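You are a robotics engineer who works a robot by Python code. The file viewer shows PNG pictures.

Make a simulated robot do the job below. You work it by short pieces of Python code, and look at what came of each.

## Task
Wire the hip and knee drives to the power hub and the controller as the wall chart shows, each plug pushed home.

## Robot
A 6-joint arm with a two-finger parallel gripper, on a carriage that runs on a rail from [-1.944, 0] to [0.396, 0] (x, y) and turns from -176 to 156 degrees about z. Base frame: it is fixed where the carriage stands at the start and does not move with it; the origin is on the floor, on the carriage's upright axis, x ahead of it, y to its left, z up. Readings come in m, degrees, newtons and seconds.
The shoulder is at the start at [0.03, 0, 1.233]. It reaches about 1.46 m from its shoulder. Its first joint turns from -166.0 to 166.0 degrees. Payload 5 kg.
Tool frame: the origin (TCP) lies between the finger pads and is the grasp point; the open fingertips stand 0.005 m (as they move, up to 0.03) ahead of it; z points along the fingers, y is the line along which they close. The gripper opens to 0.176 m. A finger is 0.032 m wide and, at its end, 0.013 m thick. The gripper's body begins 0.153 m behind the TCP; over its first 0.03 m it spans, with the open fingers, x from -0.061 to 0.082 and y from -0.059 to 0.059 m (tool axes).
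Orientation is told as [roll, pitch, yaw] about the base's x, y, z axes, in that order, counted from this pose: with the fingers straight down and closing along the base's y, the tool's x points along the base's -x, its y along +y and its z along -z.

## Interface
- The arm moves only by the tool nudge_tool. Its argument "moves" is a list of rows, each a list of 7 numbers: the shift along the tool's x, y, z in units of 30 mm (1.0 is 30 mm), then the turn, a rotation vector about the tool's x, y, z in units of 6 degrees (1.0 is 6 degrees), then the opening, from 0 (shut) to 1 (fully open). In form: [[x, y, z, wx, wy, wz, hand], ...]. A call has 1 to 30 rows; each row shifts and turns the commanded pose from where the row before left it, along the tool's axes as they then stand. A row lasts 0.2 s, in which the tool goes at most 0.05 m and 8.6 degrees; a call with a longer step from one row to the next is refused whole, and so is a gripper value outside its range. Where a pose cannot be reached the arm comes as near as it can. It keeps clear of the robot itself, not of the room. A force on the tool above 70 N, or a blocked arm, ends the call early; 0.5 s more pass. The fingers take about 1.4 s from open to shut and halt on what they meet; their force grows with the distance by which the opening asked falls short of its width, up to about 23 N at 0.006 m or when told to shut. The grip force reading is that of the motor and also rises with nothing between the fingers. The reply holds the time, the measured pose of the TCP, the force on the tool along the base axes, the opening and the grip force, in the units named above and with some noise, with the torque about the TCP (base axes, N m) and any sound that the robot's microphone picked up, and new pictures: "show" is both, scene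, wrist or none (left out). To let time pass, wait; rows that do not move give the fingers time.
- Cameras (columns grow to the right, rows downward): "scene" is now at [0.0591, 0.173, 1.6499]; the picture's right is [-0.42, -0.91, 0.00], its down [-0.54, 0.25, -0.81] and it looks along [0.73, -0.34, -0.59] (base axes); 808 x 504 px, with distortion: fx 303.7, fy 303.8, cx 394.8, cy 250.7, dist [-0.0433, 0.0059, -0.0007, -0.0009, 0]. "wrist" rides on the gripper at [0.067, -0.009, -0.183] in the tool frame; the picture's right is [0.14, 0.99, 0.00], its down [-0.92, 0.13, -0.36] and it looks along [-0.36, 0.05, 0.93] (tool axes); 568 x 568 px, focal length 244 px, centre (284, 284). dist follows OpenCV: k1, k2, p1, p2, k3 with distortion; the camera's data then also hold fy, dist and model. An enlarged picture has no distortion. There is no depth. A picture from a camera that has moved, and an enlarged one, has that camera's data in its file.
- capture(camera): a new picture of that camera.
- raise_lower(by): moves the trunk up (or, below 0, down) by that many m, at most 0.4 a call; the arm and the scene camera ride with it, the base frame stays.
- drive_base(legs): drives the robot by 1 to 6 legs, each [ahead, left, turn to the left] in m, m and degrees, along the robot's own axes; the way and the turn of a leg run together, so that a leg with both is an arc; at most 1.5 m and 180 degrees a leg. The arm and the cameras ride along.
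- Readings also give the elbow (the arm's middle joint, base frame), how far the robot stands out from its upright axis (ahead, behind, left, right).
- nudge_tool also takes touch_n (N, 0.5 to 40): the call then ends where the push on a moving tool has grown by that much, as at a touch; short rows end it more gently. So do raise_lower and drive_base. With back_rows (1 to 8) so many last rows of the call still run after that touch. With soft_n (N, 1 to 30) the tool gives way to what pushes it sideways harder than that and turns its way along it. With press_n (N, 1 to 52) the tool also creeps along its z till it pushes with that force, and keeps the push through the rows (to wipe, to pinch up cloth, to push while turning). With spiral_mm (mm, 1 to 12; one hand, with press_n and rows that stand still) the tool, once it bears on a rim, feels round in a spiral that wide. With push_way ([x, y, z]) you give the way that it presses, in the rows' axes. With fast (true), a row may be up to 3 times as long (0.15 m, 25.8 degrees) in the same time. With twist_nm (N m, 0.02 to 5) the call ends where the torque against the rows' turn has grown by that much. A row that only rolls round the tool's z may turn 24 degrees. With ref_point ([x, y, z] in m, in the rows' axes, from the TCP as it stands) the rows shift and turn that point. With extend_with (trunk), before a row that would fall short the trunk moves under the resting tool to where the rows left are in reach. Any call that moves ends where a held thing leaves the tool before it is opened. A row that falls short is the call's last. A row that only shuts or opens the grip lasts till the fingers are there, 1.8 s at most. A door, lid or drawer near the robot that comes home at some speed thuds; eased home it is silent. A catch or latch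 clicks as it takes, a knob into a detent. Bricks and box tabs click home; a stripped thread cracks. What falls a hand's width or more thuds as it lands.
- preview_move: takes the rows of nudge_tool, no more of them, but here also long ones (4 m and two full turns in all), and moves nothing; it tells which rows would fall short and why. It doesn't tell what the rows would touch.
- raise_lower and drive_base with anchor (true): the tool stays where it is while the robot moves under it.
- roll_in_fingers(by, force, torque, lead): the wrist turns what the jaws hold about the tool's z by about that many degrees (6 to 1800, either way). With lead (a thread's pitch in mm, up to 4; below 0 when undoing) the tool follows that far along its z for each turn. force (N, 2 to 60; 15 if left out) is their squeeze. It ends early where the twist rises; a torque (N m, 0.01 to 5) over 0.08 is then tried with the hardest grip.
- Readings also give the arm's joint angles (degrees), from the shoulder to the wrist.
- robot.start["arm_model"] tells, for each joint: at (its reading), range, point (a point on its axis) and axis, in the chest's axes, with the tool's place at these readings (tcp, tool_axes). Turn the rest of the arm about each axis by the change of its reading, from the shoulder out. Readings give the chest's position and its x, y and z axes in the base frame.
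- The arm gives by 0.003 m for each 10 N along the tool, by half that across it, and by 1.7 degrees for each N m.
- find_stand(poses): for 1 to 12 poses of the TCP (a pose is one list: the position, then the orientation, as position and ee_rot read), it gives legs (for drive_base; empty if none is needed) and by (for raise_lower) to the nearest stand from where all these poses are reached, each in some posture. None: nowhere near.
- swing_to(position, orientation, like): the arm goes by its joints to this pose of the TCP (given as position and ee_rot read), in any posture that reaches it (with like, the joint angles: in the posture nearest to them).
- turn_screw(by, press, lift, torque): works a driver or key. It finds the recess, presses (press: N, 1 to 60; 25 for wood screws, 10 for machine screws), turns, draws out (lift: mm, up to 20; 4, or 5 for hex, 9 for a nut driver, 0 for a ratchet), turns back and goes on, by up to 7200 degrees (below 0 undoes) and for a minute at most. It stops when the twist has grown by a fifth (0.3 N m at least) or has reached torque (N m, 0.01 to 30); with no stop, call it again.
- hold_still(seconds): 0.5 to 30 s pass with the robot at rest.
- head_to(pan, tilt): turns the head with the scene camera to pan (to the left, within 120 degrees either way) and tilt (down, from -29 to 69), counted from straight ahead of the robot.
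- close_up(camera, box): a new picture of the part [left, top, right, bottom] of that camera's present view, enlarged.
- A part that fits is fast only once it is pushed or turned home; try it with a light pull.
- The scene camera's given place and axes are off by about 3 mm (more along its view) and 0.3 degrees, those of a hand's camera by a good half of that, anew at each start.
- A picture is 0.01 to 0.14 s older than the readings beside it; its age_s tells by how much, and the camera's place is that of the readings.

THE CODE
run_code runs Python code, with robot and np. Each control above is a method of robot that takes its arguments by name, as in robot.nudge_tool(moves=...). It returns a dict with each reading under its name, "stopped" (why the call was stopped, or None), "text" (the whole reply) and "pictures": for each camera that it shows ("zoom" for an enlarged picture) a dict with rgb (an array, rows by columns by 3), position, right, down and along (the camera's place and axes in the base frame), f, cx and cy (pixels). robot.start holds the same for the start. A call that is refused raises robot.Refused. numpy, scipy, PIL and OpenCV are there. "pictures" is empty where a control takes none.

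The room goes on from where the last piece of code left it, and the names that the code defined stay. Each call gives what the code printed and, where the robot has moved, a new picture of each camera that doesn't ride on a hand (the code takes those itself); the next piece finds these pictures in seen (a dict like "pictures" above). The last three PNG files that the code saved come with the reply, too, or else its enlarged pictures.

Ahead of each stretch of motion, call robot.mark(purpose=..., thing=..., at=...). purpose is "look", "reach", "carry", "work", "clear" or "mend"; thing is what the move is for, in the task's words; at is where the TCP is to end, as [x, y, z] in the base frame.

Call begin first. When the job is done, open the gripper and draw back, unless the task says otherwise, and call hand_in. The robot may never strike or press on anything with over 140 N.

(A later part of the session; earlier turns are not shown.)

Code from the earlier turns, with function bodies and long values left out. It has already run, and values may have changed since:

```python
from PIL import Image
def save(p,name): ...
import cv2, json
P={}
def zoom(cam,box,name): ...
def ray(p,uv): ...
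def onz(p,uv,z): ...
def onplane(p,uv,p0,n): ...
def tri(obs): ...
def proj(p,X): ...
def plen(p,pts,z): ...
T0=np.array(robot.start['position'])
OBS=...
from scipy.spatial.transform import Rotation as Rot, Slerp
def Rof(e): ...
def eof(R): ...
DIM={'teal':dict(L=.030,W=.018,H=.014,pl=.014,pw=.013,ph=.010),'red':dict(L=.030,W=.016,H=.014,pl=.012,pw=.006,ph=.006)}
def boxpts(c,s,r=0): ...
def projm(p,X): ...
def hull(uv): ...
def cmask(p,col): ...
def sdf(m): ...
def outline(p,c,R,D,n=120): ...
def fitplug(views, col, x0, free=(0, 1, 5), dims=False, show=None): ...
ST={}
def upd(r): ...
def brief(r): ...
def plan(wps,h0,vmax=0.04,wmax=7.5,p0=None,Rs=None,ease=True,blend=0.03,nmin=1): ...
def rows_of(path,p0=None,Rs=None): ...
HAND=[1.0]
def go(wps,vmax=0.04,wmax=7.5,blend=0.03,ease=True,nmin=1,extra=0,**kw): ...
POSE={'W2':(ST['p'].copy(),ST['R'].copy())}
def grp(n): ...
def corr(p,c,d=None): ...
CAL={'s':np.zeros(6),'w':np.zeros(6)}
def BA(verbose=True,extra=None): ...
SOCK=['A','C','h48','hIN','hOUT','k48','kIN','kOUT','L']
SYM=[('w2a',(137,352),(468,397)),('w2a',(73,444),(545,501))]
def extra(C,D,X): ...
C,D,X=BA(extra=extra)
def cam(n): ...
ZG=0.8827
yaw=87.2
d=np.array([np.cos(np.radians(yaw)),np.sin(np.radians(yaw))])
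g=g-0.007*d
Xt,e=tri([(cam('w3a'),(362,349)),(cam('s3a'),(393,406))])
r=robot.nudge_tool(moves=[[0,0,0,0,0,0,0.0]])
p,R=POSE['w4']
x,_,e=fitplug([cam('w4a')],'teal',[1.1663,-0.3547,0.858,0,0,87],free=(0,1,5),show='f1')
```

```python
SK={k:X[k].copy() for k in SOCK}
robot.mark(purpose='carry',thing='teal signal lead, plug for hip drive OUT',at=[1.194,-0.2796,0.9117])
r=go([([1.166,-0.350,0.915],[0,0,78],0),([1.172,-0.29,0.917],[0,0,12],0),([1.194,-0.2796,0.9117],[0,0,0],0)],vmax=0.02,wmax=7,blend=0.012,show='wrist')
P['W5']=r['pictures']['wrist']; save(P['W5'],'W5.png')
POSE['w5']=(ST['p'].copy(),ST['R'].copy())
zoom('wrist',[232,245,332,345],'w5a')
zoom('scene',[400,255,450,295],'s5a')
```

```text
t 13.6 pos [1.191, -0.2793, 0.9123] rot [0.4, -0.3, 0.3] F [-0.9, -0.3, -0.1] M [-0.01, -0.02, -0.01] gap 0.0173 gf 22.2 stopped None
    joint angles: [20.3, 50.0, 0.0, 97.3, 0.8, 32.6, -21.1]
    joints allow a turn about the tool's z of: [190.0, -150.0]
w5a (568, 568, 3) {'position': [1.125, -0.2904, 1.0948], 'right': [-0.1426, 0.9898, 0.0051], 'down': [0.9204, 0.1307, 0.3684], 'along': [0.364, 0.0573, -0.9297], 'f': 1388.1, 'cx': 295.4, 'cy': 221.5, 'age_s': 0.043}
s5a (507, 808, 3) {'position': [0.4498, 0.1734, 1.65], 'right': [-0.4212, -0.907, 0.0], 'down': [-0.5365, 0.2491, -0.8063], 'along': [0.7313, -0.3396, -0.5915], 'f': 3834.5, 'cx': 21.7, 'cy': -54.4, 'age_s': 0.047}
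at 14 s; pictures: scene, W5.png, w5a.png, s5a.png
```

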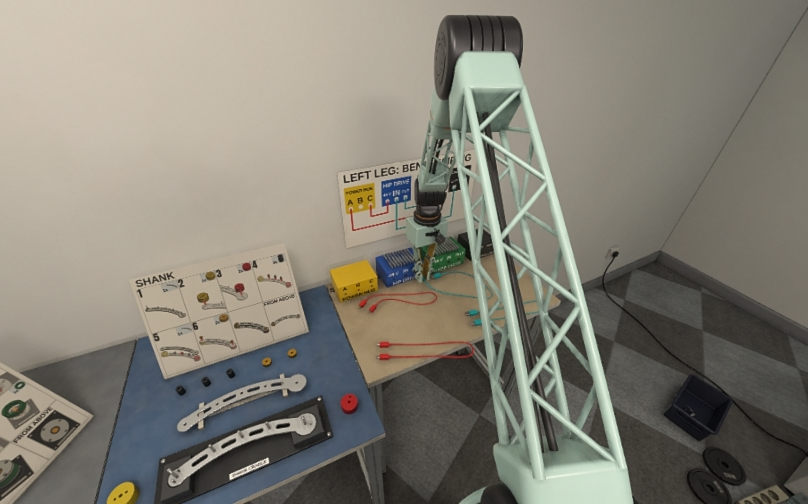

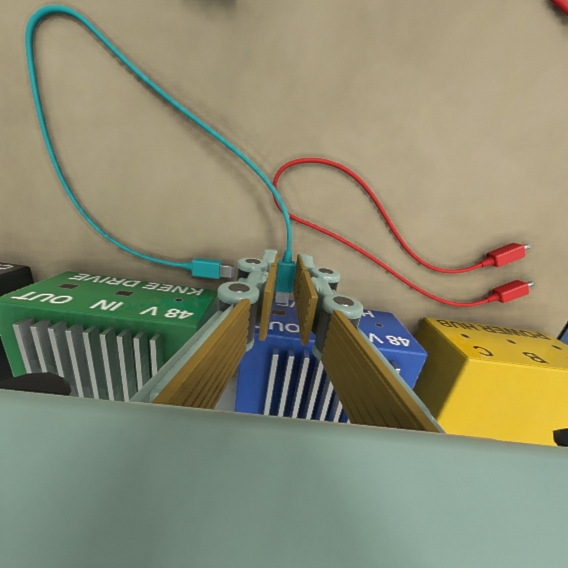

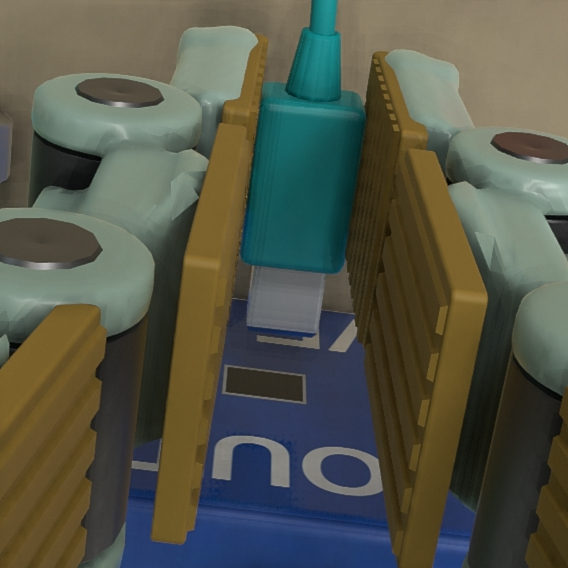

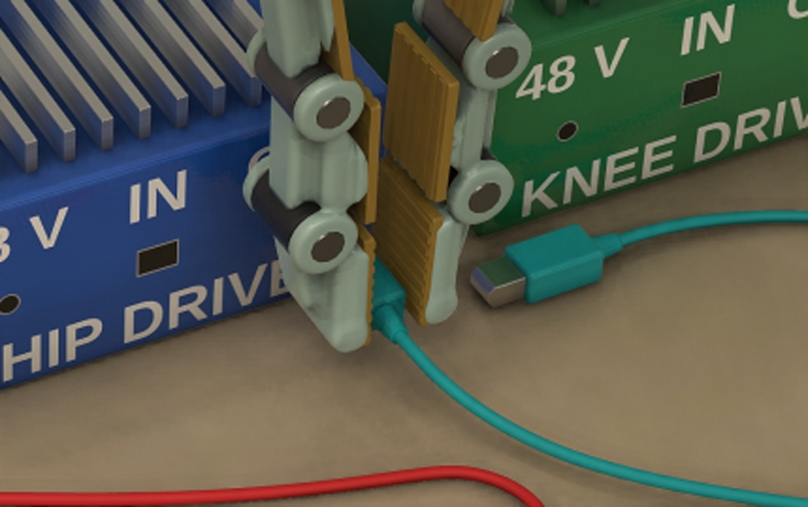

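```python
OBS['hOUT'].append(('w5a',(264.7,384.5)))
OBS['bN']+= [('w3a',(313,172))]
OBS['bF']+= [('w3a',(72,140))]
OBS['bH5']=[('w5a',(322,31)),('s5a',(401,337))]
OBS['hIN'].append(('s5a',(157.5,258.5))); OBS['kIN'].append(('s5a',(701,89.5)))
OBS['nNl']=[('w2b',(271,374)),('w3a',(250,413)),('s3a',(321,354)),('w1a',(263,174))]
OBS['nNr']=[('w2b',(317,378)),('w3a',(303,419)),('s3a',(333,374)),('w1a',(272,149))]
C,D,X=BA(extra=extra)
p,R=POSE['w5']
print('boot in tool',R.T@(X['bH5']-p))
p3,R3=POSE['w3']; print('nose in tool at grasp',R3.T@(X['nNl']-p3),R3.T@(X['nNr']-p3),R3.T@(X['bN']-p3))
zt=(R3.T@((X['nNl']+X['nNr'])/2-p3))[2]
a=[onplane(cam('w5a'),u,p+R[:,2]*zt,R[:,2]) for u in[(248,326),(318,332)]]; print(a,[R.T@(q-p) for q in a])
print([onplane(cam('w5a'),u,X['hOUT'],[1,0,0]) for u in[(225,366),(306,373),(305,403),(223,396)]])
```

```text
cost 13.751515896771734 scene [-3.3108  0.179  -1.3277  0.0788 -0.1596  0.1491] [2.3199 2.2028 1.885  0.1083 0.1079 0.0988] 
wrist [-1.5868  0.1126  0.0301  0.0813 -0.0406  0.0287] [0.3076 0.8301 1.8692 0.0964 0.0914 0.0897]
s0 [-0.0409  0.0591  0.0026 -0.0339 -0.0264 -0.0031]
s1 [ 0.0036 -0.0093 -0.0078  0.0076  0.0063  0.0043]
s2 [-0.0048 -0.017  -0.0005  0.0074 -0.0036 -0.0066]
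s3 [ 0.0167 -0.012  -0.0014  0.0098  0.0135 -0.003 ]
s5 [-0.0037 -0.0187 -0.0003  0.011   0.0035  0.0143]
w0 [ 0.1866  0.0412 -0.0005 -0.0072  0.0291  0.0097]
w1 [-0.0781 -0.0195 -0.008   0.0009 -0.023   0.0185]
w2 [-0.1117 -0.2462 -0.0024  0.051  -0.01   -0.0293]
w3 [ 0.0566  0.3375  0.0108 -0.0493  0.0083  0.0011]
w5 [-0.0192 -0.0929 -0.002   0.0146 -0.0024 -0.0014]
A [1.2365 0.0098 0.8863] [2.3 0.8 3. ]
C [ 1.2371 -0.0903  0.8856] [0.8 0.6 2.4]
h48 [ 1.2369 -0.1803  0.8856] [0.7 0.5 2.4]
hIN [ 1.2369 -0.2302  0.8856] [0.6 0.5 2.3]
hOUT [ 1.237  -0.2803  0.8855] [0.6 0.4 2.4]
k48 [ 1.2366 -0.3751  0.8857] [0.6 0.5 2.3]
kIN [ 1.2365 -0.425   0.8857] [0.6 0.5 2.4]
kOUT [ 1.2366 -0.4752  0.8856] [0.6 0.6 2.4]
L [ 1.2367 -0.5752  0.8851] [1.  0.7 2.5]
hipBR [ 1.2381 -0.3088  0.8509] [1.4 0.8 2.6]
kneeBL [ 1.238  -0.3464  0.8509] [1.1 0.8 2.6]
cBL [ 1.2366 -0.5412  0.852 ] [1.9 1.2 3.1]
bN [ 1.1649 -0.3796  0.8571] [0.4 0.5 2.3]
bF [ 1.209  -0.382   0.8573] [0.5 0.5 2.4]
bT1 [ 0.9851 -0.3928  0.8566] [0.6 0.6 2.1]
bT2 [ 0.942  -0.3839  0.8564] [0.6 0.6 2.1]
fk_m [ 0.4661 -0.7039  1.2198] [0.7 1.2 2.3]
fk_m2 [ 0.4662 -0.7054  1.2701] [0.7 1.3 2.1]
fk_p [ 0.4661 -0.4904  1.2201] [0.7 1.1 2.3]
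fk_p2 [ 0.4661 -0.489   1.2704] [0.7 1.3 2.1]
corner [ 0.9048 -0.7063  0.8439] [5.6 4.7 6.1]
ftip_p [ 1.1453 -0.3448  0.9458] [0.6 0.8 2.4]
bH5 [ 1.1751 -0.2798  0.8851] [0.6 0.5 2.5]
nNl [ 1.1728 -0.3316  0.8601] [0.5 0.7 2.5]
nNr [ 1.1626 -0.331   0.8598] [0.5 0.7 2.5]
boot in tool [ 0.016  -0.0006  0.0271]
nose in tool at grasp [-0.0305 -0.0043  0.0225] [-0.0306  0.006   0.0228] [0.0178 0.0011 0.0259]
[array([ 1.2246, -0.2846,  0.8898]), array([ 1.224 , -0.2731,  0.8898])] [array([-0.0334, -0.0056,  0.0227]), array([-0.0329,  0.0059,  0.0227])]
[array([ 1.237 , -0.2872,  0.881 ]), array([ 1.237 , -0.2731,  0.8798]), array([ 1.237 , -0.2734,  0.8905]), array([ 1.237 , -0.2871,  0.8916])]
at 14 s; pictures: none, as the robot has not moved
```

```python
for n,k in[('W2','w2'),('w2a','w2'),('w3a','w3'),('w4a','w4'),('W5','w5'),('w5a','w5'),('w0','w0')]:
    p,R=POSE[k]; c=P[n]; M=np.stack([c['right'],c['down'],c['along']],1)
    print(n,c['position'],R.T@(c['position']-p),(R.T@M).T.ravel())
print({k:v for k,v in robot.capture(camera='wrist').items() if k!='pictures'})
```

```text
W2 [ 1.1666 -0.4293  1.1589] [ 0.0656 -0.0093 -0.1838] [ 0.1373  0.9905 -0.0009 -0.924   0.1277 -0.3606 -0.3571  0.0504  0.9327]
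w2a [ 1.1666 -0.4293  1.1589] [ 0.0656 -0.0093 -0.1838] [ 0.1373  0.9905 -0.0009 -0.924   0.1277 -0.3606 -0.3571  0.0504  0.9327]
w3a [ 1.1734 -0.4276  1.0649] [ 0.0671 -0.0098 -0.1814] [ 0.1374  0.9906 -0.0017 -0.9227  0.1273 -0.364  -0.3602  0.0515  0.9314]
w4a [ 1.1732 -0.4276  1.065 ] [ 0.0671 -0.0097 -0.1815] [ 0.1373  0.9906 -0.0016 -0.9227  0.1274 -0.3638 -0.3601  0.0514  0.9315]
W5 [ 1.125  -0.2904  1.0948] [ 0.0651 -0.0095 -0.1829] [ 0.1374  0.9905  0.0011 -0.923   0.1284 -0.3627 -0.3594  0.0489  0.932 ]
w5a [ 1.125  -0.2904  1.0948] [ 0.0651 -0.0095 -0.1829] [ 0.1374  0.9905  0.0011 -0.923   0.1284 -0.3627 -0.3594  0.0489  0.932 ]
w0 [ 0.4158 -0.6066  1.3635] [ 0.0667 -0.0093 -0.1826] [ 0.1385  0.9904  0.0033 -0.9231  0.1303 -0.3617 -0.3587  0.047   0.9323]
{'stopped': None, 'text': 'taken', 'taken': ''}
at 14 s; pictures: none, as the robot has not moved
```

```python
CMD={'p':np.array([1.1922,-0.2791,0.9121]),'R':Rof([0.1,-0.3,0.2])}
def send(rows,**kw):
    r=robot.nudge_tool(moves=rows,**kw)
    for w in rows:
        CMD['p']=CMD['p']+CMD['R']@np.array(w[:3])*0.03; CMD['R']=CMD['R']@Rot.from_rotvec(np.radians(np.array(w[3:6])*6)).as_matrix()
    HAND[0]=rows[-1][6]; upd(r); brief(r)
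    if r['stopped'] or 'press_n' in kw or 'soft_n' in kw: CMD['p']=ST['p'].copy(); CMD['R']=ST['R'].copy()
    print('    meas-cmd',((ST['p']-CMD['p'])*1e3).round(1),(eof(ST['R'])-eof(CMD['R'])).round(2))
    return r
def go(wps,vmax=0.04,wmax=7.5,blend=0.03,ease=True,nmin=1,extra=0,frm='cmd',**kw):
    S=CMD if frm=='cmd' else ST
    rows=rows_of(plan(wps,HAND[0],vmax,wmax,p0=S['p'],Rs=S['R'],blend=blend,ease=ease,nmin=nmin),S['p'],S['R'])
    rows+= [[0,0,0,0,0,0,rows[-1][6]]]*extra
    assert len(rows)<=30,len(rows)
    return send(rows,**kw)
def rel(dp,de=(0,0,0),h=None,about=(0,0,0),**kw):
    # shift (base axes) of the tool point 'about', and turn about base axes
    R=Rot.from_euler('xyz',de,degrees=True).as_matrix()@CMD['R']; a=np.array(about,float)
    return go([(CMD['p']+CMD['R']@a+np.array(dp)-R@a,R,h)],**kw)
NOSE=(-0.0335,0,0.026)
r=rel([0.009,-0.0014,-0.0003],(-0.2,0.5,-0.8),about=NOSE,vmax=0.004)
POSE['w6']=(ST['p'].copy(),ST['R'].copy())
zoom('wrist',[232,245,332,345],'w6a')
zoom('scene',[400,255,450,295],'s6a')
```

```text
t 14.8 pos [1.2008, -0.2814, 0.9113] rot [0.2, 0.7, -0.6] F [0.4, -0.6, -0.6] M [-0.03, 0.02, -0.01] gap 0.0173 gf 22.8 stopped None
    joint angles: [20.0, 50.8, 0.0, 95.1, -0.1, 34.8, -19.0]
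    joints allow a turn about the tool's z of: [190.0, -150.0]
    meas-cmd [-0.6 -1.5 -0.8] [ 0.3  0.5 -0. ]
w6a (568, 568, 3) {'position': [1.1372, -0.289, 1.0958], 'right': [-0.1261, 0.992, 0.0049], 'down': [0.9288, 0.1164, 0.3517], 'along': [0.3484, 0.0489, -0.9361], 'f': 1388.1, 'cx': 295.4, 'cy': 221.5, 'age_s': 0.04}
s6a (507, 808, 3) {'position': [0.45, 0.1733, 1.6499], 'right': [-0.4212, -0.907, 0.0], 'down': [-0.5366, 0.2492, -0.8062], 'along': [0.7313, -0.3395, -0.5916], 'f': 3834.5, 'cx': 21.7, 'cy': -54.4, 'age_s': 0.044}
at 15 s; pictures: scene, w6a.png, s6a.png
```

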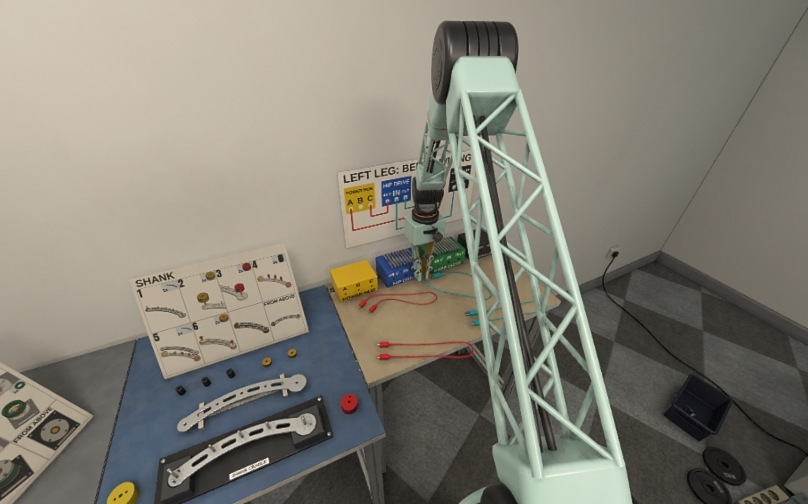

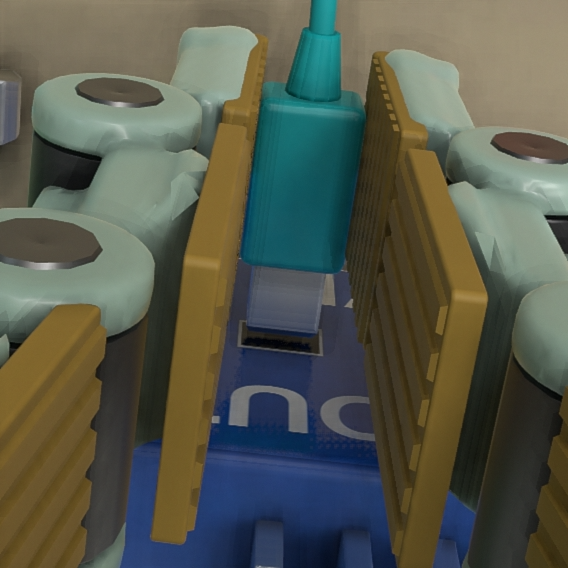

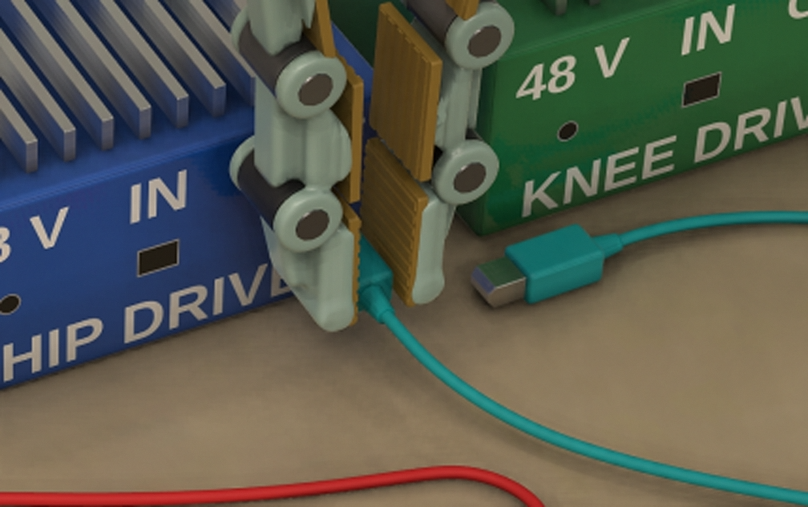

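```python
OBS['hOUT'].append(('w6a',(281.3,337)))
OBS['bH6']=[('w6a',(322,31)),('s6a',(381,314))]
OBS['hIN'].append(('s6a',(157.5,258.5))); OBS['kIN'].append(('s6a',(701,89.5)))
C,D,X=BA(verbose=False,extra=extra)
p,R=POSE['w6']
print(X['hOUT'],X['bH5'],X['bH6'],X['bN'],R.T@(X['bH6']-p),D['w5'],D['w6'])
def camd(n): return corr(P[n],CAL[grp(n)[0]],D.get(grp(n)))
a=[onplane(camd('w6a'),u,p+R[:,2]*zt,R[:,2]) for u in[(248,326),(318,332)]]; print(a,np.mean(a,0))
print(onplane(camd('w6a'),(281.3,337),X['hOUT'],[1,0,0]))
# knuckle cap in the scene camera, at grasp and now: height change of the hand
for n,u,k in[('s4a',(417,306),'w4'),('s5a',(327,245),'w5'),('s6a',(312,224),'w6')]:
    p,R=POSE[k]; K=p+R@np.array([0.0165 if k!='w4' else -0.0165,0.0262,-0.0175]); print(n,u,projm(cam(n),K))
```

```text
[ 1.2368 -0.2798  0.8858] [ 1.1751 -0.2795  0.8852] [ 1.1846 -0.2797  0.886 ] [ 1.1648 -0.3793  0.8573] [0.0159 0.0014 0.0255] [ 0.153  -0.2569  0.0129  0.0403  0.026  -0.005 ] [-0.2095  0.1925  0.0122 -0.0289 -0.0351  0.0075]
[array([ 1.2343, -0.2855,  0.8882]), array([ 1.2339, -0.274 ,  0.8882])] [ 1.2341 -0.2798  0.8882]
[ 1.2368 -0.2797  0.8857]
s4a (417, 306) [421.698  303.8928]
s5a (327, 245) [329.9422 247.7597]
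s6a (312, 224) [318.0553 226.3555]
at 15 s; pictures: none, as the robot has not moved
```

```python
robot.mark(purpose='work',thing='teal plug into hip drive OUT',at=[1.217,-0.2805,0.9115])
r=rel([0.019,0.0,0.0003],vmax=0.002,ease=False,touch_n=14)
POSE['w7']=(ST['p'].copy(),ST['R'].copy())
zoom('wrist',[232,245,332,345],'w7a')
zoom('scene',[400,255,450,295],'s7a')
```

```text
t 17.6 pos [1.2158, -0.2799, 0.912] rot [-0.1, 1.0, -0.6] F [-2.4, -1.7, 1.6] M [-0.01, 0.09, -0.03] gap 0.0173 gf 22.6 stopped stopped in row 10: the force on the tool changed by as much as was asked; the commanded pose now lies on the row's line, as far along as the tool got
    joint angles: [19.5, 51.6, 0.0, 92.7, -0.5, 36.7, -18.2]
    joints allow a turn about the tool's z of: [190.0, -150.0]
    heard: snap
    stopped in row 10: the force on the tool changed by as much as was asked; the commanded pose now lies on the row's line, as far along as the tool got
    meas-cmd [0. 0. 0.] [0. 0. 0.]
w7a (568, 568, 3) {'position': [1.153, -0.2887, 1.0962], 'right': [-0.1281, 0.9917, 0.002], 'down': [0.93, 0.1194, 0.3477], 'along': [0.3446, 0.0464, -0.9376], 'f': 1388.1, 'cx': 295.4, 'cy': 221.5, 'age_s': 0.044}
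s7a (507, 808, 3) {'position': [0.4502, 0.1732, 1.6499], 'right': [-0.421, -0.907, -0.0001], 'down': [-0.5367, 0.2492, -0.8061], 'along': [0.7312, -0.3394, -0.5917], 'f': 3834.5, 'cx': 21.7, 'cy': -54.4, 'age_s': 0.048}
at 18 s; pictures: scene, w7a.png, s7a.png
```

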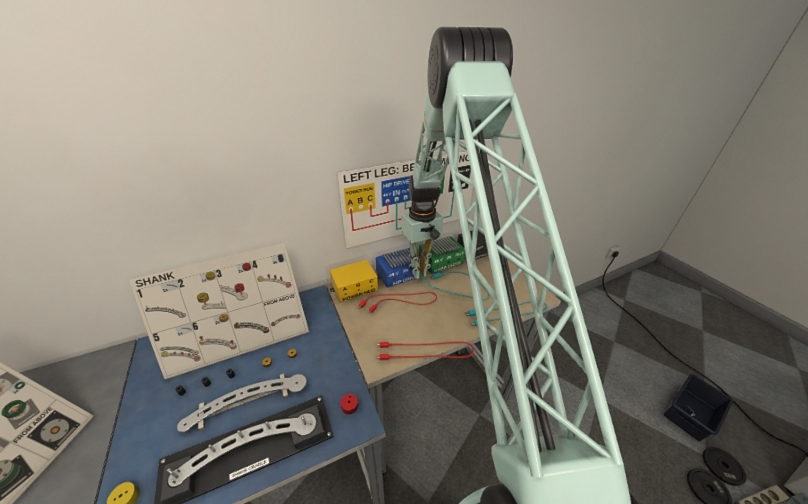

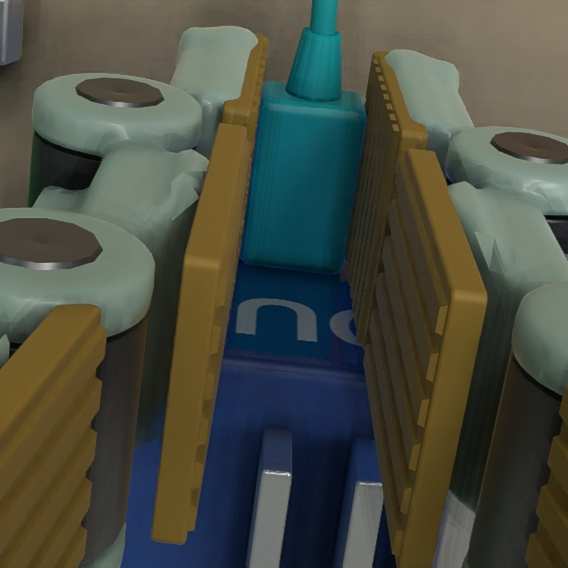

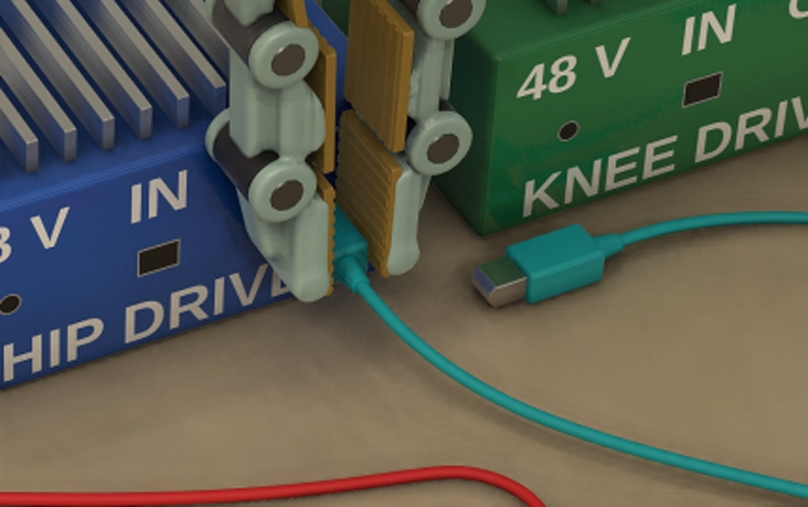

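```python
r=rel([-0.0011,0,0],vmax=0.0006,ease=False,extra=3)
POSE['w8']=(ST['p'].copy(),ST['R'].copy())
zoom('wrist',[232,245,332,345],'w8a')
```

```text
t 18.7 pos [1.2156, -0.2799, 0.9118] rot [0.0, 0.6, -0.6] F [2.2, -1.0, 2.6] M [-0.04, -0.08, -0.02] gap 0.0173 gf 22.7 stopped None
    mean force: [1.09, -1.29, 2.1]
    joint angles: [19.5, 51.5, 0.0, 93.2, -0.4, 35.9, -18.4]
    joints allow a turn about the tool's z of: [190.0, -150.0]
    meas-cmd [ 0.9  0.  -0.2] [ 0.1 -0.4 -0. ]
w8a (568, 568, 3) {'position': [1.1515, -0.2887, 1.0948], 'right': [-0.1252, 0.9921, -0.0009], 'down': [0.928, 0.1174, 0.3536], 'along': [0.3509, 0.0435, -0.9354], 'f': 1388.1, 'cx': 295.4, 'cy': 221.5, 'age_s': 0.031}
at 19 s; pictures: scene, w8a.png
```

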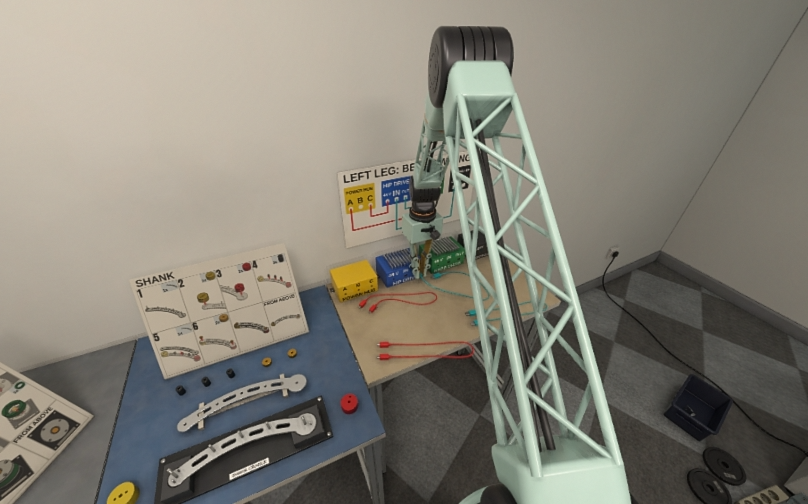

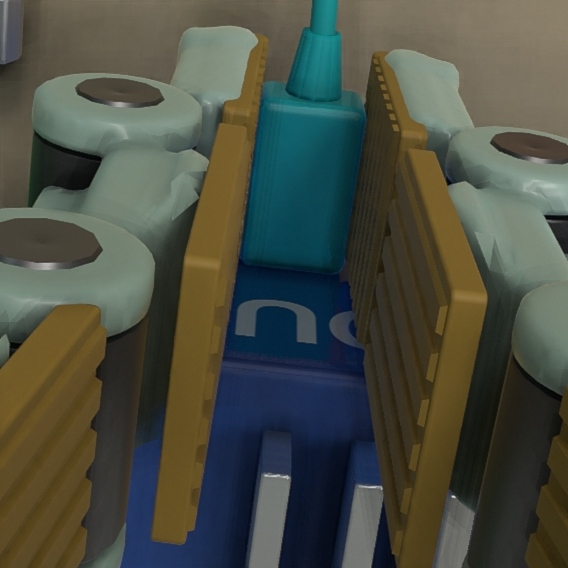

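```python
r=rel([-0.0008,0,0],vmax=0.0008,ease=False,extra=3)
POSE['w9']=(ST['p'].copy(),ST['R'].copy())
zoom('wrist',[150,200,260,310],'w9a')
zoom('scene',[420,255,470,295],'s9a')
c=onz(cam('s9a'),(325,265),0.8573); print(c)
print(fitplug([cam('w9a'),cam('s9a')],'teal',[*c,0,0,88],free=(0,1,2,3,5),show='f1'))
```

```text
t 19.6 pos [1.2155, -0.28, 0.9117] rot [0.1, 0.5, -0.5] F [3.2, 1.3, 2.3] M [0.02, -0.11, 0.06] gap 0.0173 gf 22.7 stopped None
    mean force: [3.31, 0.54, 2.59]
    joint angles: [19.6, 51.5, 0.0, 93.2, -0.2, 35.8, -18.8]
    joints allow a turn about the tool's z of: [190.0, -150.0]
    meas-cmd [ 1.6 -0.1 -0.3] [ 0.2 -0.5  0.1]
w9a (568, 568, 3) {'position': [1.1511, -0.2879, 1.0948], 'right': [-0.129, 0.9917, 0.0003], 'down': [0.9273, 0.1205, 0.3544], 'along': [0.3515, 0.046, -0.9351], 'f': 1261.9, 'cx': 691.9, 'cy': 433.7, 'age_s': 0.029}
s9a (507, 808, 3) {'position': [0.45, 0.1735, 1.6499], 'right': [-0.421, -0.907, 0.0001], 'down': [-0.5366, 0.249, -0.8062], 'along': [0.7313, -0.3395, -0.5916], 'f': 3825.9, 'cx': -230.8, 'cy': -54.3, 'age_s': 0.033}
[ 1.2065 -0.3629  0.8573]
(array([ 1.2119, -0.3571,  0.8558,  1.1979,  0.    , 90.7535]), {'L': 0.0275, 'W': 0.0167, 'H': 0.0125}, 0.052)
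at 20 s; pictures: scene, w9a.png, s9a.png, f1.png
```

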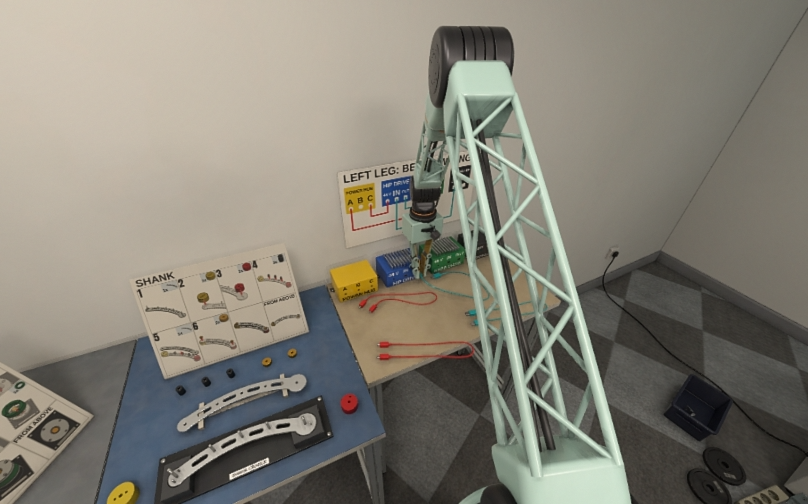

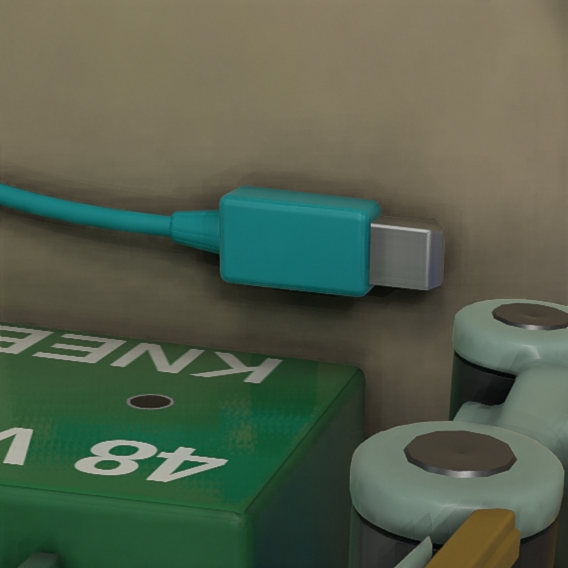

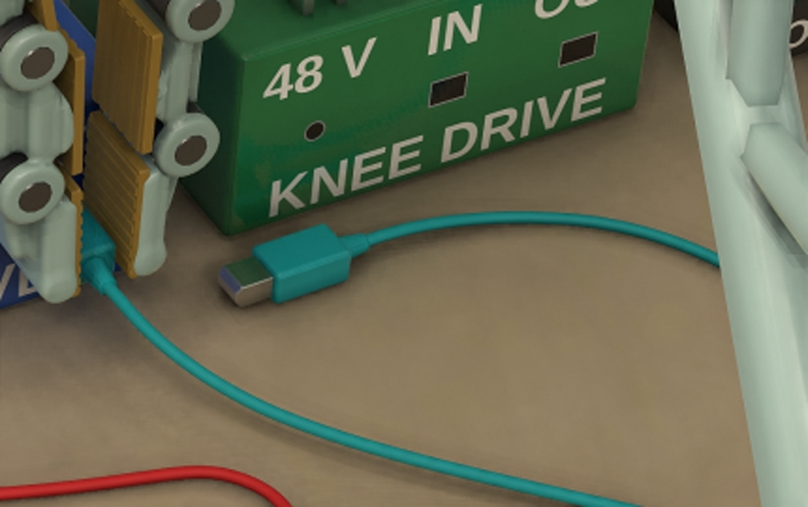

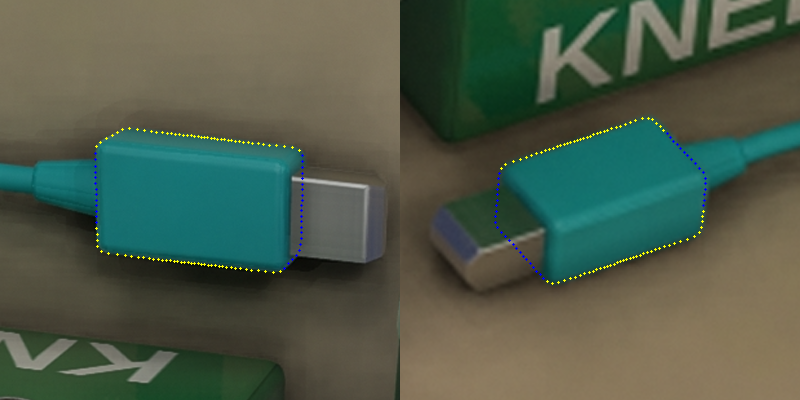

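```python
zoom('wrist',[0,20,300,320],'w9b')
def trace(p,col,z,ext=(0.85,1.30,-0.72,0.08),res=0.001,name=None):
    xs=np.arange(ext[1],ext[0],-res); ys=np.arange(ext[3],ext[2],-res)
    G=np.stack(np.meshgrid(xs,ys,indexing='ij'),-1); G=np.concatenate([G,np.full(G.shape[:2]+(1,),z)],-1)
    uv=projm(p,G.reshape(-1,3)).reshape(G.shape[:2]+(2,)).astype(np.float32)-0.5
    im=cv2.remap(np.ascontiguousarray(p['rgb']),uv[...,0],uv[...,1],cv2.INTER_LINEAR)
    for x in np.arange(0.85,1.31,0.05):
        i=int(round((ext[1]-x)/res))
        if 0<=i<im.shape[0]: im[i,::3]=255; cv2.putText(im,'%.2f'%x,(2,i-2),0,0.4,(255,255,0),1)
    for y in np.arange(-0.7,0.11,0.05):
        j=int(round((ext[3]-y)/res))
        if 0<=j<im.shape[1]: im[::3,j]=255; cv2.putText(im,'%.2f'%y,(j+2,12),0,0.4,(255,255,0),1)
    if name: Image.fromarray(im).save(name+'.png')
    return im
trace(cam('w9b'),'teal',0.853,ext=(1.0,1.27,-0.60,-0.25),res=0.0004,name='top')
```

```text
w9b (568, 568, 3) {'position': [1.1511, -0.2879, 1.0948], 'right': [-0.129, 0.9917, 0.0003], 'down': [0.9273, 0.1205, 0.3544], 'along': [0.3515, 0.046, -0.9351], 'f': 462.7, 'cx': 537.7, 'cy': 499.8, 'age_s': 0.029}
at 20 s; pictures: w9b.png, top.png
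```

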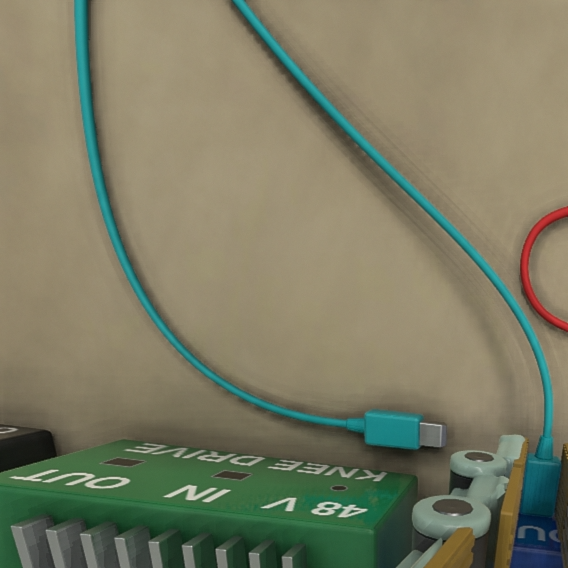

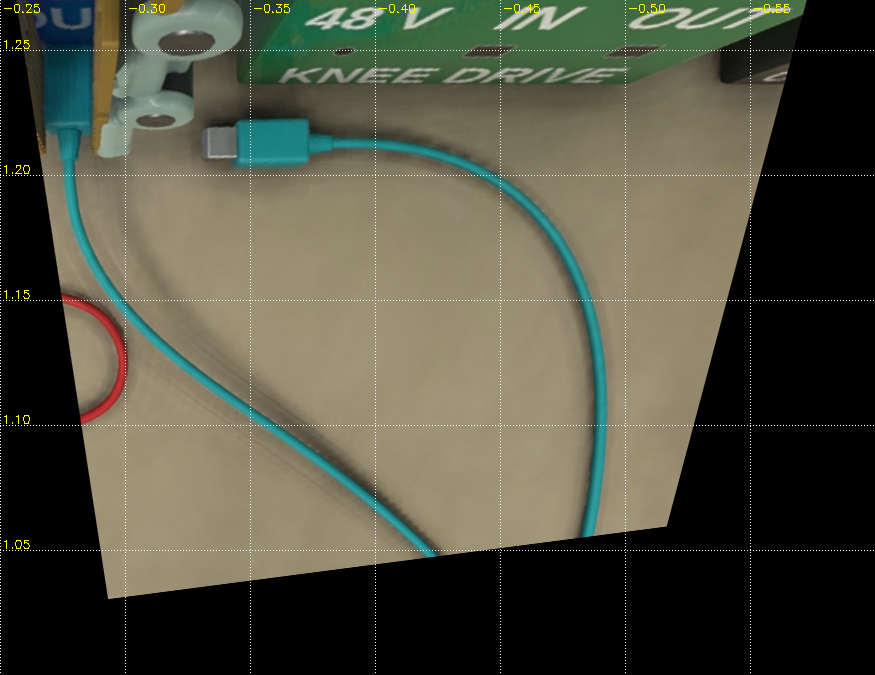

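```python
def hand(h):
    return send([[0,0,0,0,0,0,h]])
robot.mark(purpose='clear',thing='teal plug in hip drive OUT',at=[1.203,-0.282,0.935])
rows=rows_of([(CMD['p']+[0.0014,0,0],CMD['R'],0.0)],CMD['p'],CMD['R'])+[[0,0,0,0,0,0,0.17]]
r=send(rows)
robot.mark(purpose='reach',thing='teal lead, cable behind its free plug',at=[1.191,-0.457,0.881])
r=go([([1.208,-0.280,0.932],[0,0,0],0.17),([1.185,-0.32,0.945],[0,0,10],0.15),([1.188,-0.44,0.93],[0,0,44],0.10),([1.191,-0.457,0.897],[0,0,48],0.10)],vmax=0.025,blend=0.012)
POSE['w10']=(ST['p'].copy(),ST['R'].copy())
zoom('wrist',[204,190,404,390],'w10a')
zoom('scene',[400,245,480,305],'s10a')
```

```text
t 20.5 pos [1.2158, -0.2803, 0.9115] rot [0.1, 0.6, -0.5] F [0.3, 0.5, -0.2] M [-0.03, 0.07, 0.02] gap 0.03 gf 0.1 stopped None
    joint angles: [19.6, 51.5, 0.0, 93.2, -0.2, 35.8, -18.7]
    joints allow a turn about the tool's z of: [190.0, -150.0]
    meas-cmd [ 0.5 -0.4 -0.5] [ 0.2 -0.4  0.1]
t 23.5 pos [1.1921, -0.4581, 0.8958] rot [-0.1, -0.4, 47.9] F [0.2, 0.3, 0.9] M [0.07, 0.06, -0.01] gap 0.0178 gf 0.0 stopped None
    joint angles: [31.1, 55.6, 0.0, 84.9, 0.6, 39.3, -79.3]
    joints allow a turn about the tool's z of: [250.0, -90.0]
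    meas-cmd [ 1.1 -1.1 -1.2] [-0.1 -0.4 -0.1]
w10a (568, 568, 3) {'position': [1.1532, -0.5144, 1.0781], 'right': [-0.828, 0.5607, -0.0017], 'down': [0.5205, 0.7697, 0.3694], 'along': [0.2085, 0.3049, -0.9293], 'f': 694.0, 'cx': 227.2, 'cy': 267.0, 'age_s': 0.038}
s10a (507, 808, 3) {'position': [0.4497, 0.1734, 1.65], 'right': [-0.4212, -0.907, 0.0], 'down': [-0.5364, 0.2491, -0.8064], 'along': [0.7314, -0.3396, -0.5914], 'f': 2548.7, 'cx': 22.4, 'cy': 48.0, 'age_s': 0.042}
at 23 s; pictures: scene, w10a.png, s10a.png
```

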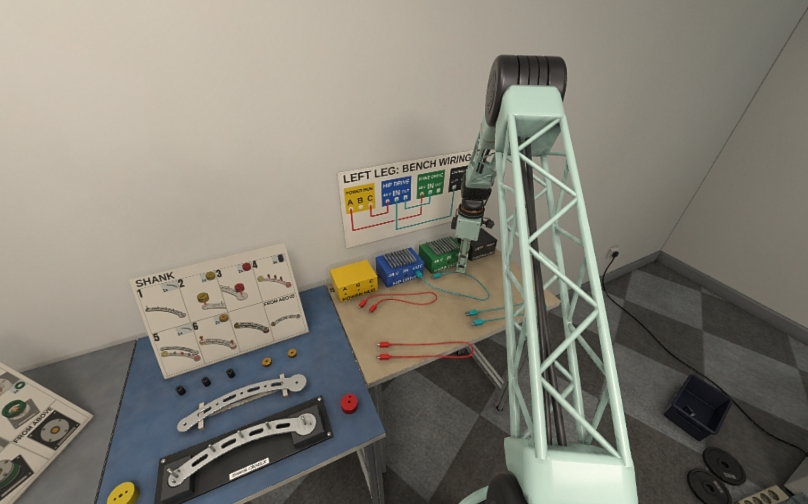

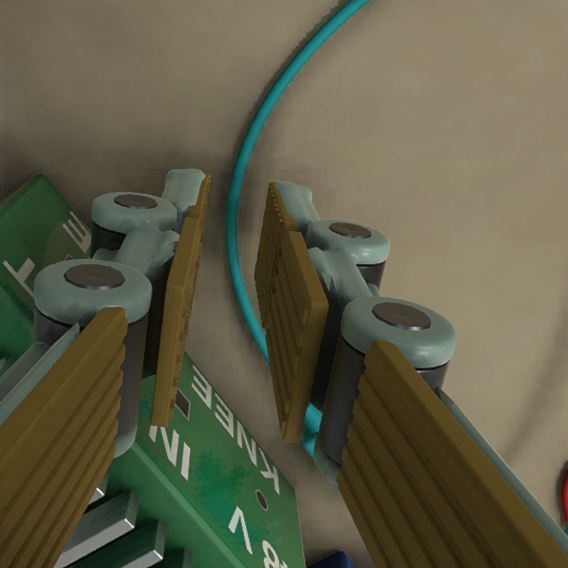

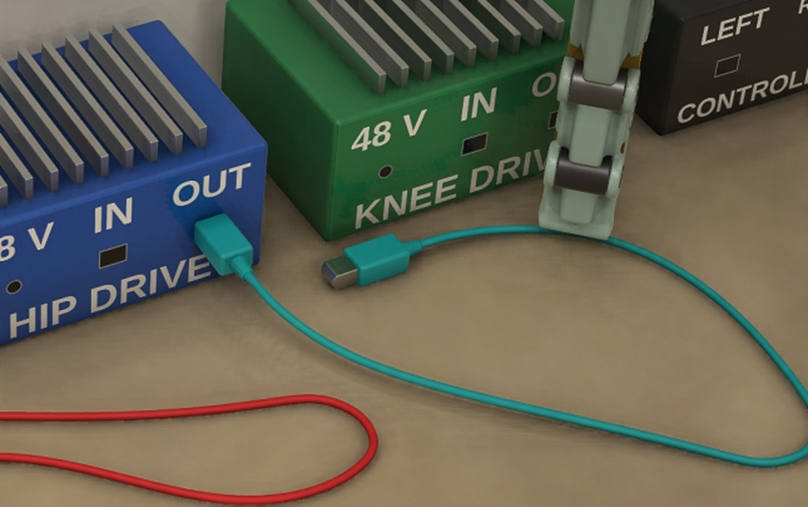

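```python
r=rel([-0.001,0.001,-0.012],vmax=0.006)
r=rel([0,0,-0.008],vmax=0.0012,ease=False,touch_n=2.5)
```

```text
t 24.7 pos [1.1913, -0.4565, 0.8832] rot [-0.1, -0.4, 47.7] F [0.7, -0.4, -0.5] M [-0.01, 0.02, -0.01] gap 0.0178 gf 0.0 stopped None
    joint angles: [31.0, 56.3, 0.0, 85.1, 0.6, 38.4, -79.2]
    joints allow a turn about the tool's z of: [250.0, -90.0]
    meas-cmd [ 1.3 -0.5 -1.8] [-0.1 -0.4 -0.3]
t 26.4 pos [1.191, -0.4564, 0.8781] rot [-0.1, -0.4, 47.7] F [0.3, 0.1, 0.8] M [0.01, -0.01, -0.02] gap 0.0178 gf 0.0 stopped stopped in row 6: the force on the tool changed by as much as was asked; the commanded pose now lies on the row's line, as far along as the tool got
    joint angles: [31.0, 56.6, 0.0, 85.1, 0.6, 38.2, -79.2]
    joints allow a turn about the tool's z of: [250.0, -90.0]
    stopped in row 6: the force on the tool changed by as much as was asked; the commanded pose now lies on the row's line, as far along as the tool got
    meas-cmd [0. 0. 0.] [0. 0. 0.]
at 26 s; pictures: scene
```

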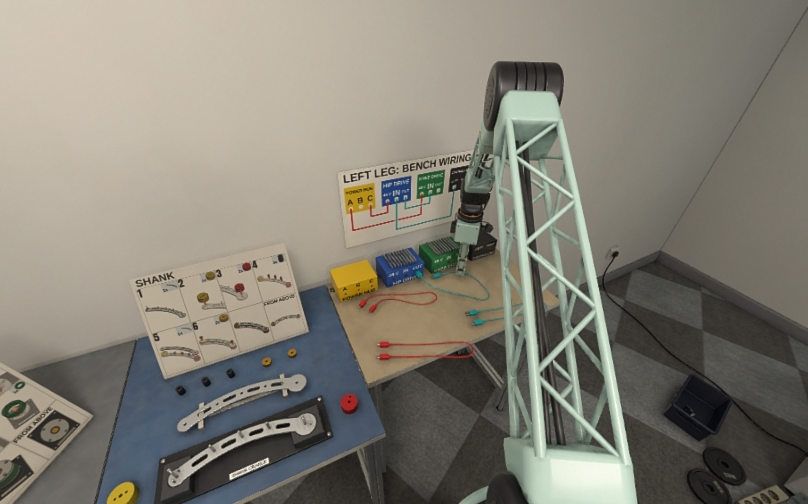

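```python
rows=rows_of([(CMD['p']+[0,0,0.0006],CMD['R'],HAND[0])],CMD['p'],CMD['R'])+[[0,0,0,0,0,0,0.004]]
r=send(rows)
zoom('wrist',[204,190,404,390],'w11a')
if r['finger_gap']>0.0015:
    robot.mark(purpose='work',thing='teal lead, draw its free plug clear of the knee drive',at=[1.112,-0.497,0.882])
    r=go([([1.18,-0.461,0.883],[0,0,48],None),([1.112,-0.497,0.883],[0,0,42],None)],vmax=0.012,blend=0.005,show='wrist')
    P['W12']=r['pictures']['wrist']; save(P['W12'],'W12.png'); POSE['w12']=(ST['p'].copy(),ST['R'].copy())
    zoom('scene',[410,250,500,320],'s12a')
```

```text
t 27.1 pos [1.1912, -0.4559, 0.8798] rot [-0.2, -0.4, 47.7] F [-0.4, -0.1, 0.7] M [-0.03, 0.02, 0.02] gap 0.0002 gf 17.2 stopped None
    joint angles: [31.0, 56.5, 0.0, 85.1, 0.6, 38.2, -79.2]
    joints allow a turn about the tool's z of: [250.0, -90.0]
    meas-cmd [0.2 0.5 1.1] [-0.1  0.  -0. ]
w11a (568, 568, 3) {'position': [1.1531, -0.5126, 1.0616], 'right': [-0.8267, 0.5626, -0.0023], 'down': [0.5224, 0.7691, 0.3681], 'along': [0.2089, 0.3031, -0.9298], 'f': 694.0, 'cx': 227.2, 'cy': 267.0, 'age_s': 0.043}
at 27 s; pictures: scene, w11a.png
```

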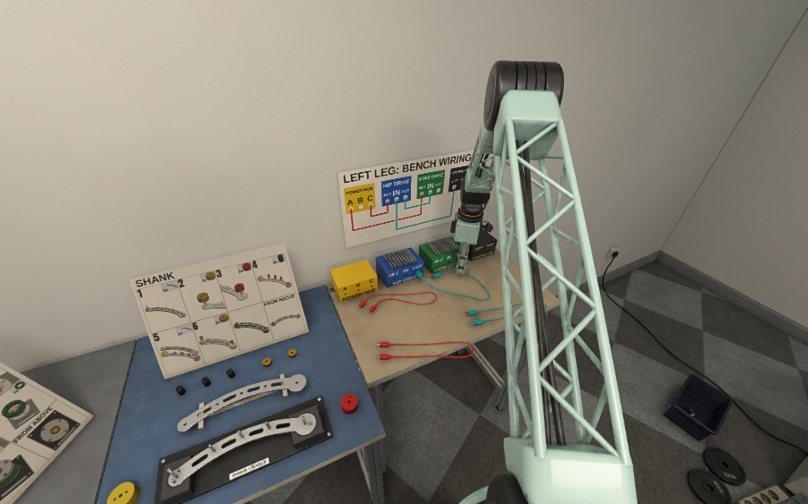

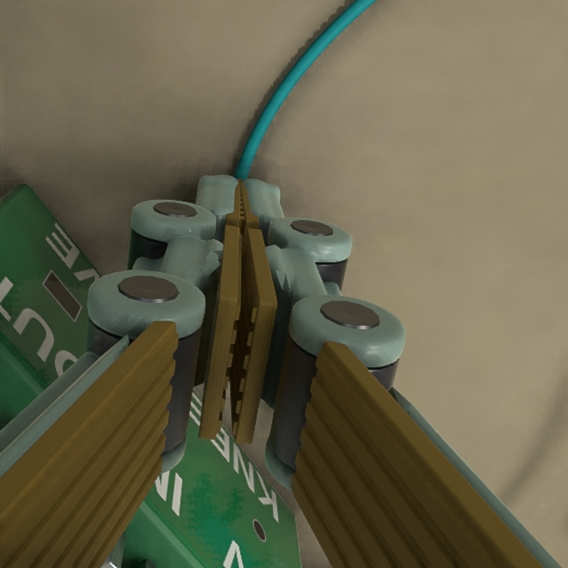

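```python
robot.mark(purpose='work',thing='teal lead, draw its free plug clear of the knee drive',at=[1.112,-0.497,0.880])
r=rel([-0.018,-0.009,0.0],vmax=0.008)
zoom('wrist',[204,190,404,390],'w12a')
zoom('scene',[410,250,490,310],'s12a')
```

```text
t 28.4 pos [1.1727, -0.4642, 0.8794] rot [-0.2, -0.5, 47.7] F [0.7, 0.4, 0.9] M [-0.01, -0.01, 0.02] gap 0.0002 gf 17.6 stopped None
    joint angles: [32.1, 55.8, 0.0, 87.0, 0.8, 36.9, -80.3]
    joints allow a turn about the tool's z of: [250.0, -90.0]
    meas-cmd [-0.3  1.2  0.7] [-0.1 -0.1 -0. ]
w12a (568, 568, 3) {'position': [1.135, -0.5207, 1.0634], 'right': [-0.8273, 0.5617, -0.0026], 'down': [0.5209, 0.7689, 0.3707], 'along': [0.2103, 0.3053, -0.9288], 'f': 694.0, 'cx': 227.2, 'cy': 267.0, 'age_s': 0.023}
s12a (507, 808, 3) {'position': [0.4499, 0.1734, 1.6499], 'right': [-0.4212, -0.907, 0.0], 'down': [-0.5365, 0.2492, -0.8063], 'along': [0.7313, -0.3396, -0.5915], 'f': 2545.0, 'cx': -61.8, 'cy': 5.9, 'age_s': 0.027}
at 29 s; pictures: scene, w12a.png, s12a.png
```

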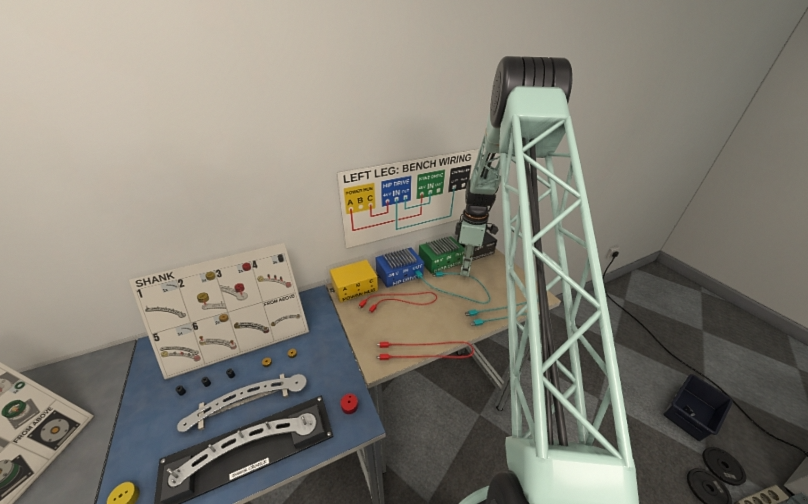

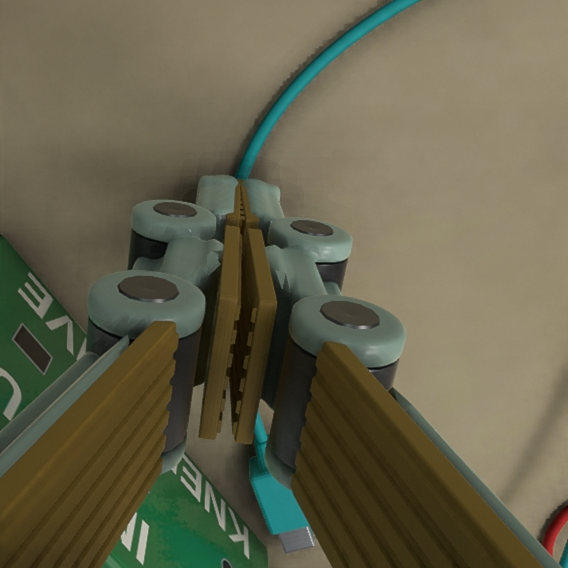

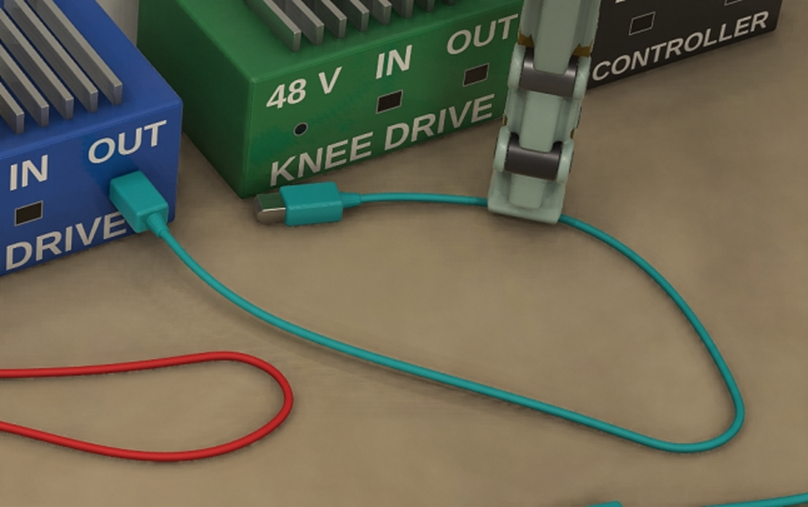

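```python
r=rel([-0.062,-0.030,0.0005],(0,0,-5),vmax=0.012,show='wrist')
P['W13']=r['pictures']['wrist']; save(P['W13'],'W13.png'); POSE['w13']=(ST['p'].copy(),ST['R'].copy())
zoom('wrist',[220,300,360,440],'w13a')
zoom('scene',[430,258,480,293],'s13a')
```

```text
t 30.6 pos [1.1111, -0.4945, 0.8808] rot [-0.2, -0.4, 43.0] F [-0.5, 0.3, -0.8] M [-0.01, 0.02, 0.01] gap 0.0002 gf 17.1 stopped None
    joint angles: [36.0, 53.8, 0.0, 92.7, 0.7, 33.4, -79.4]
    joints allow a turn about the tool's z of: [250.0, -90.0]
    meas-cmd [0.1 0.9 1.6] [-0.1  0.   0.3]
w13a (568, 568, 3) {'position': [1.0681, -0.5474, 1.0613], 'right': [-0.7776, 0.6287, -0.0022], 'down': [0.584, 0.7235, 0.3682], 'along': [0.233, 0.285, -0.9298], 'f': 991.5, 'cx': 259.7, 'cy': -64.9, 'age_s': 0.022}
s13a (507, 808, 3) {'position': [0.4499, 0.1733, 1.6499], 'right': [-0.4211, -0.907, 0.0], 'down': [-0.5366, 0.2491, -0.8063], 'along': [0.7313, -0.3395, -0.5916], 'f': 4348.9, 'cx': -461.2, 'cy': -104.0, 'age_s': 0.026}
at 31 s; pictures: scene, W13.png, w13a.png, s13a.png
```

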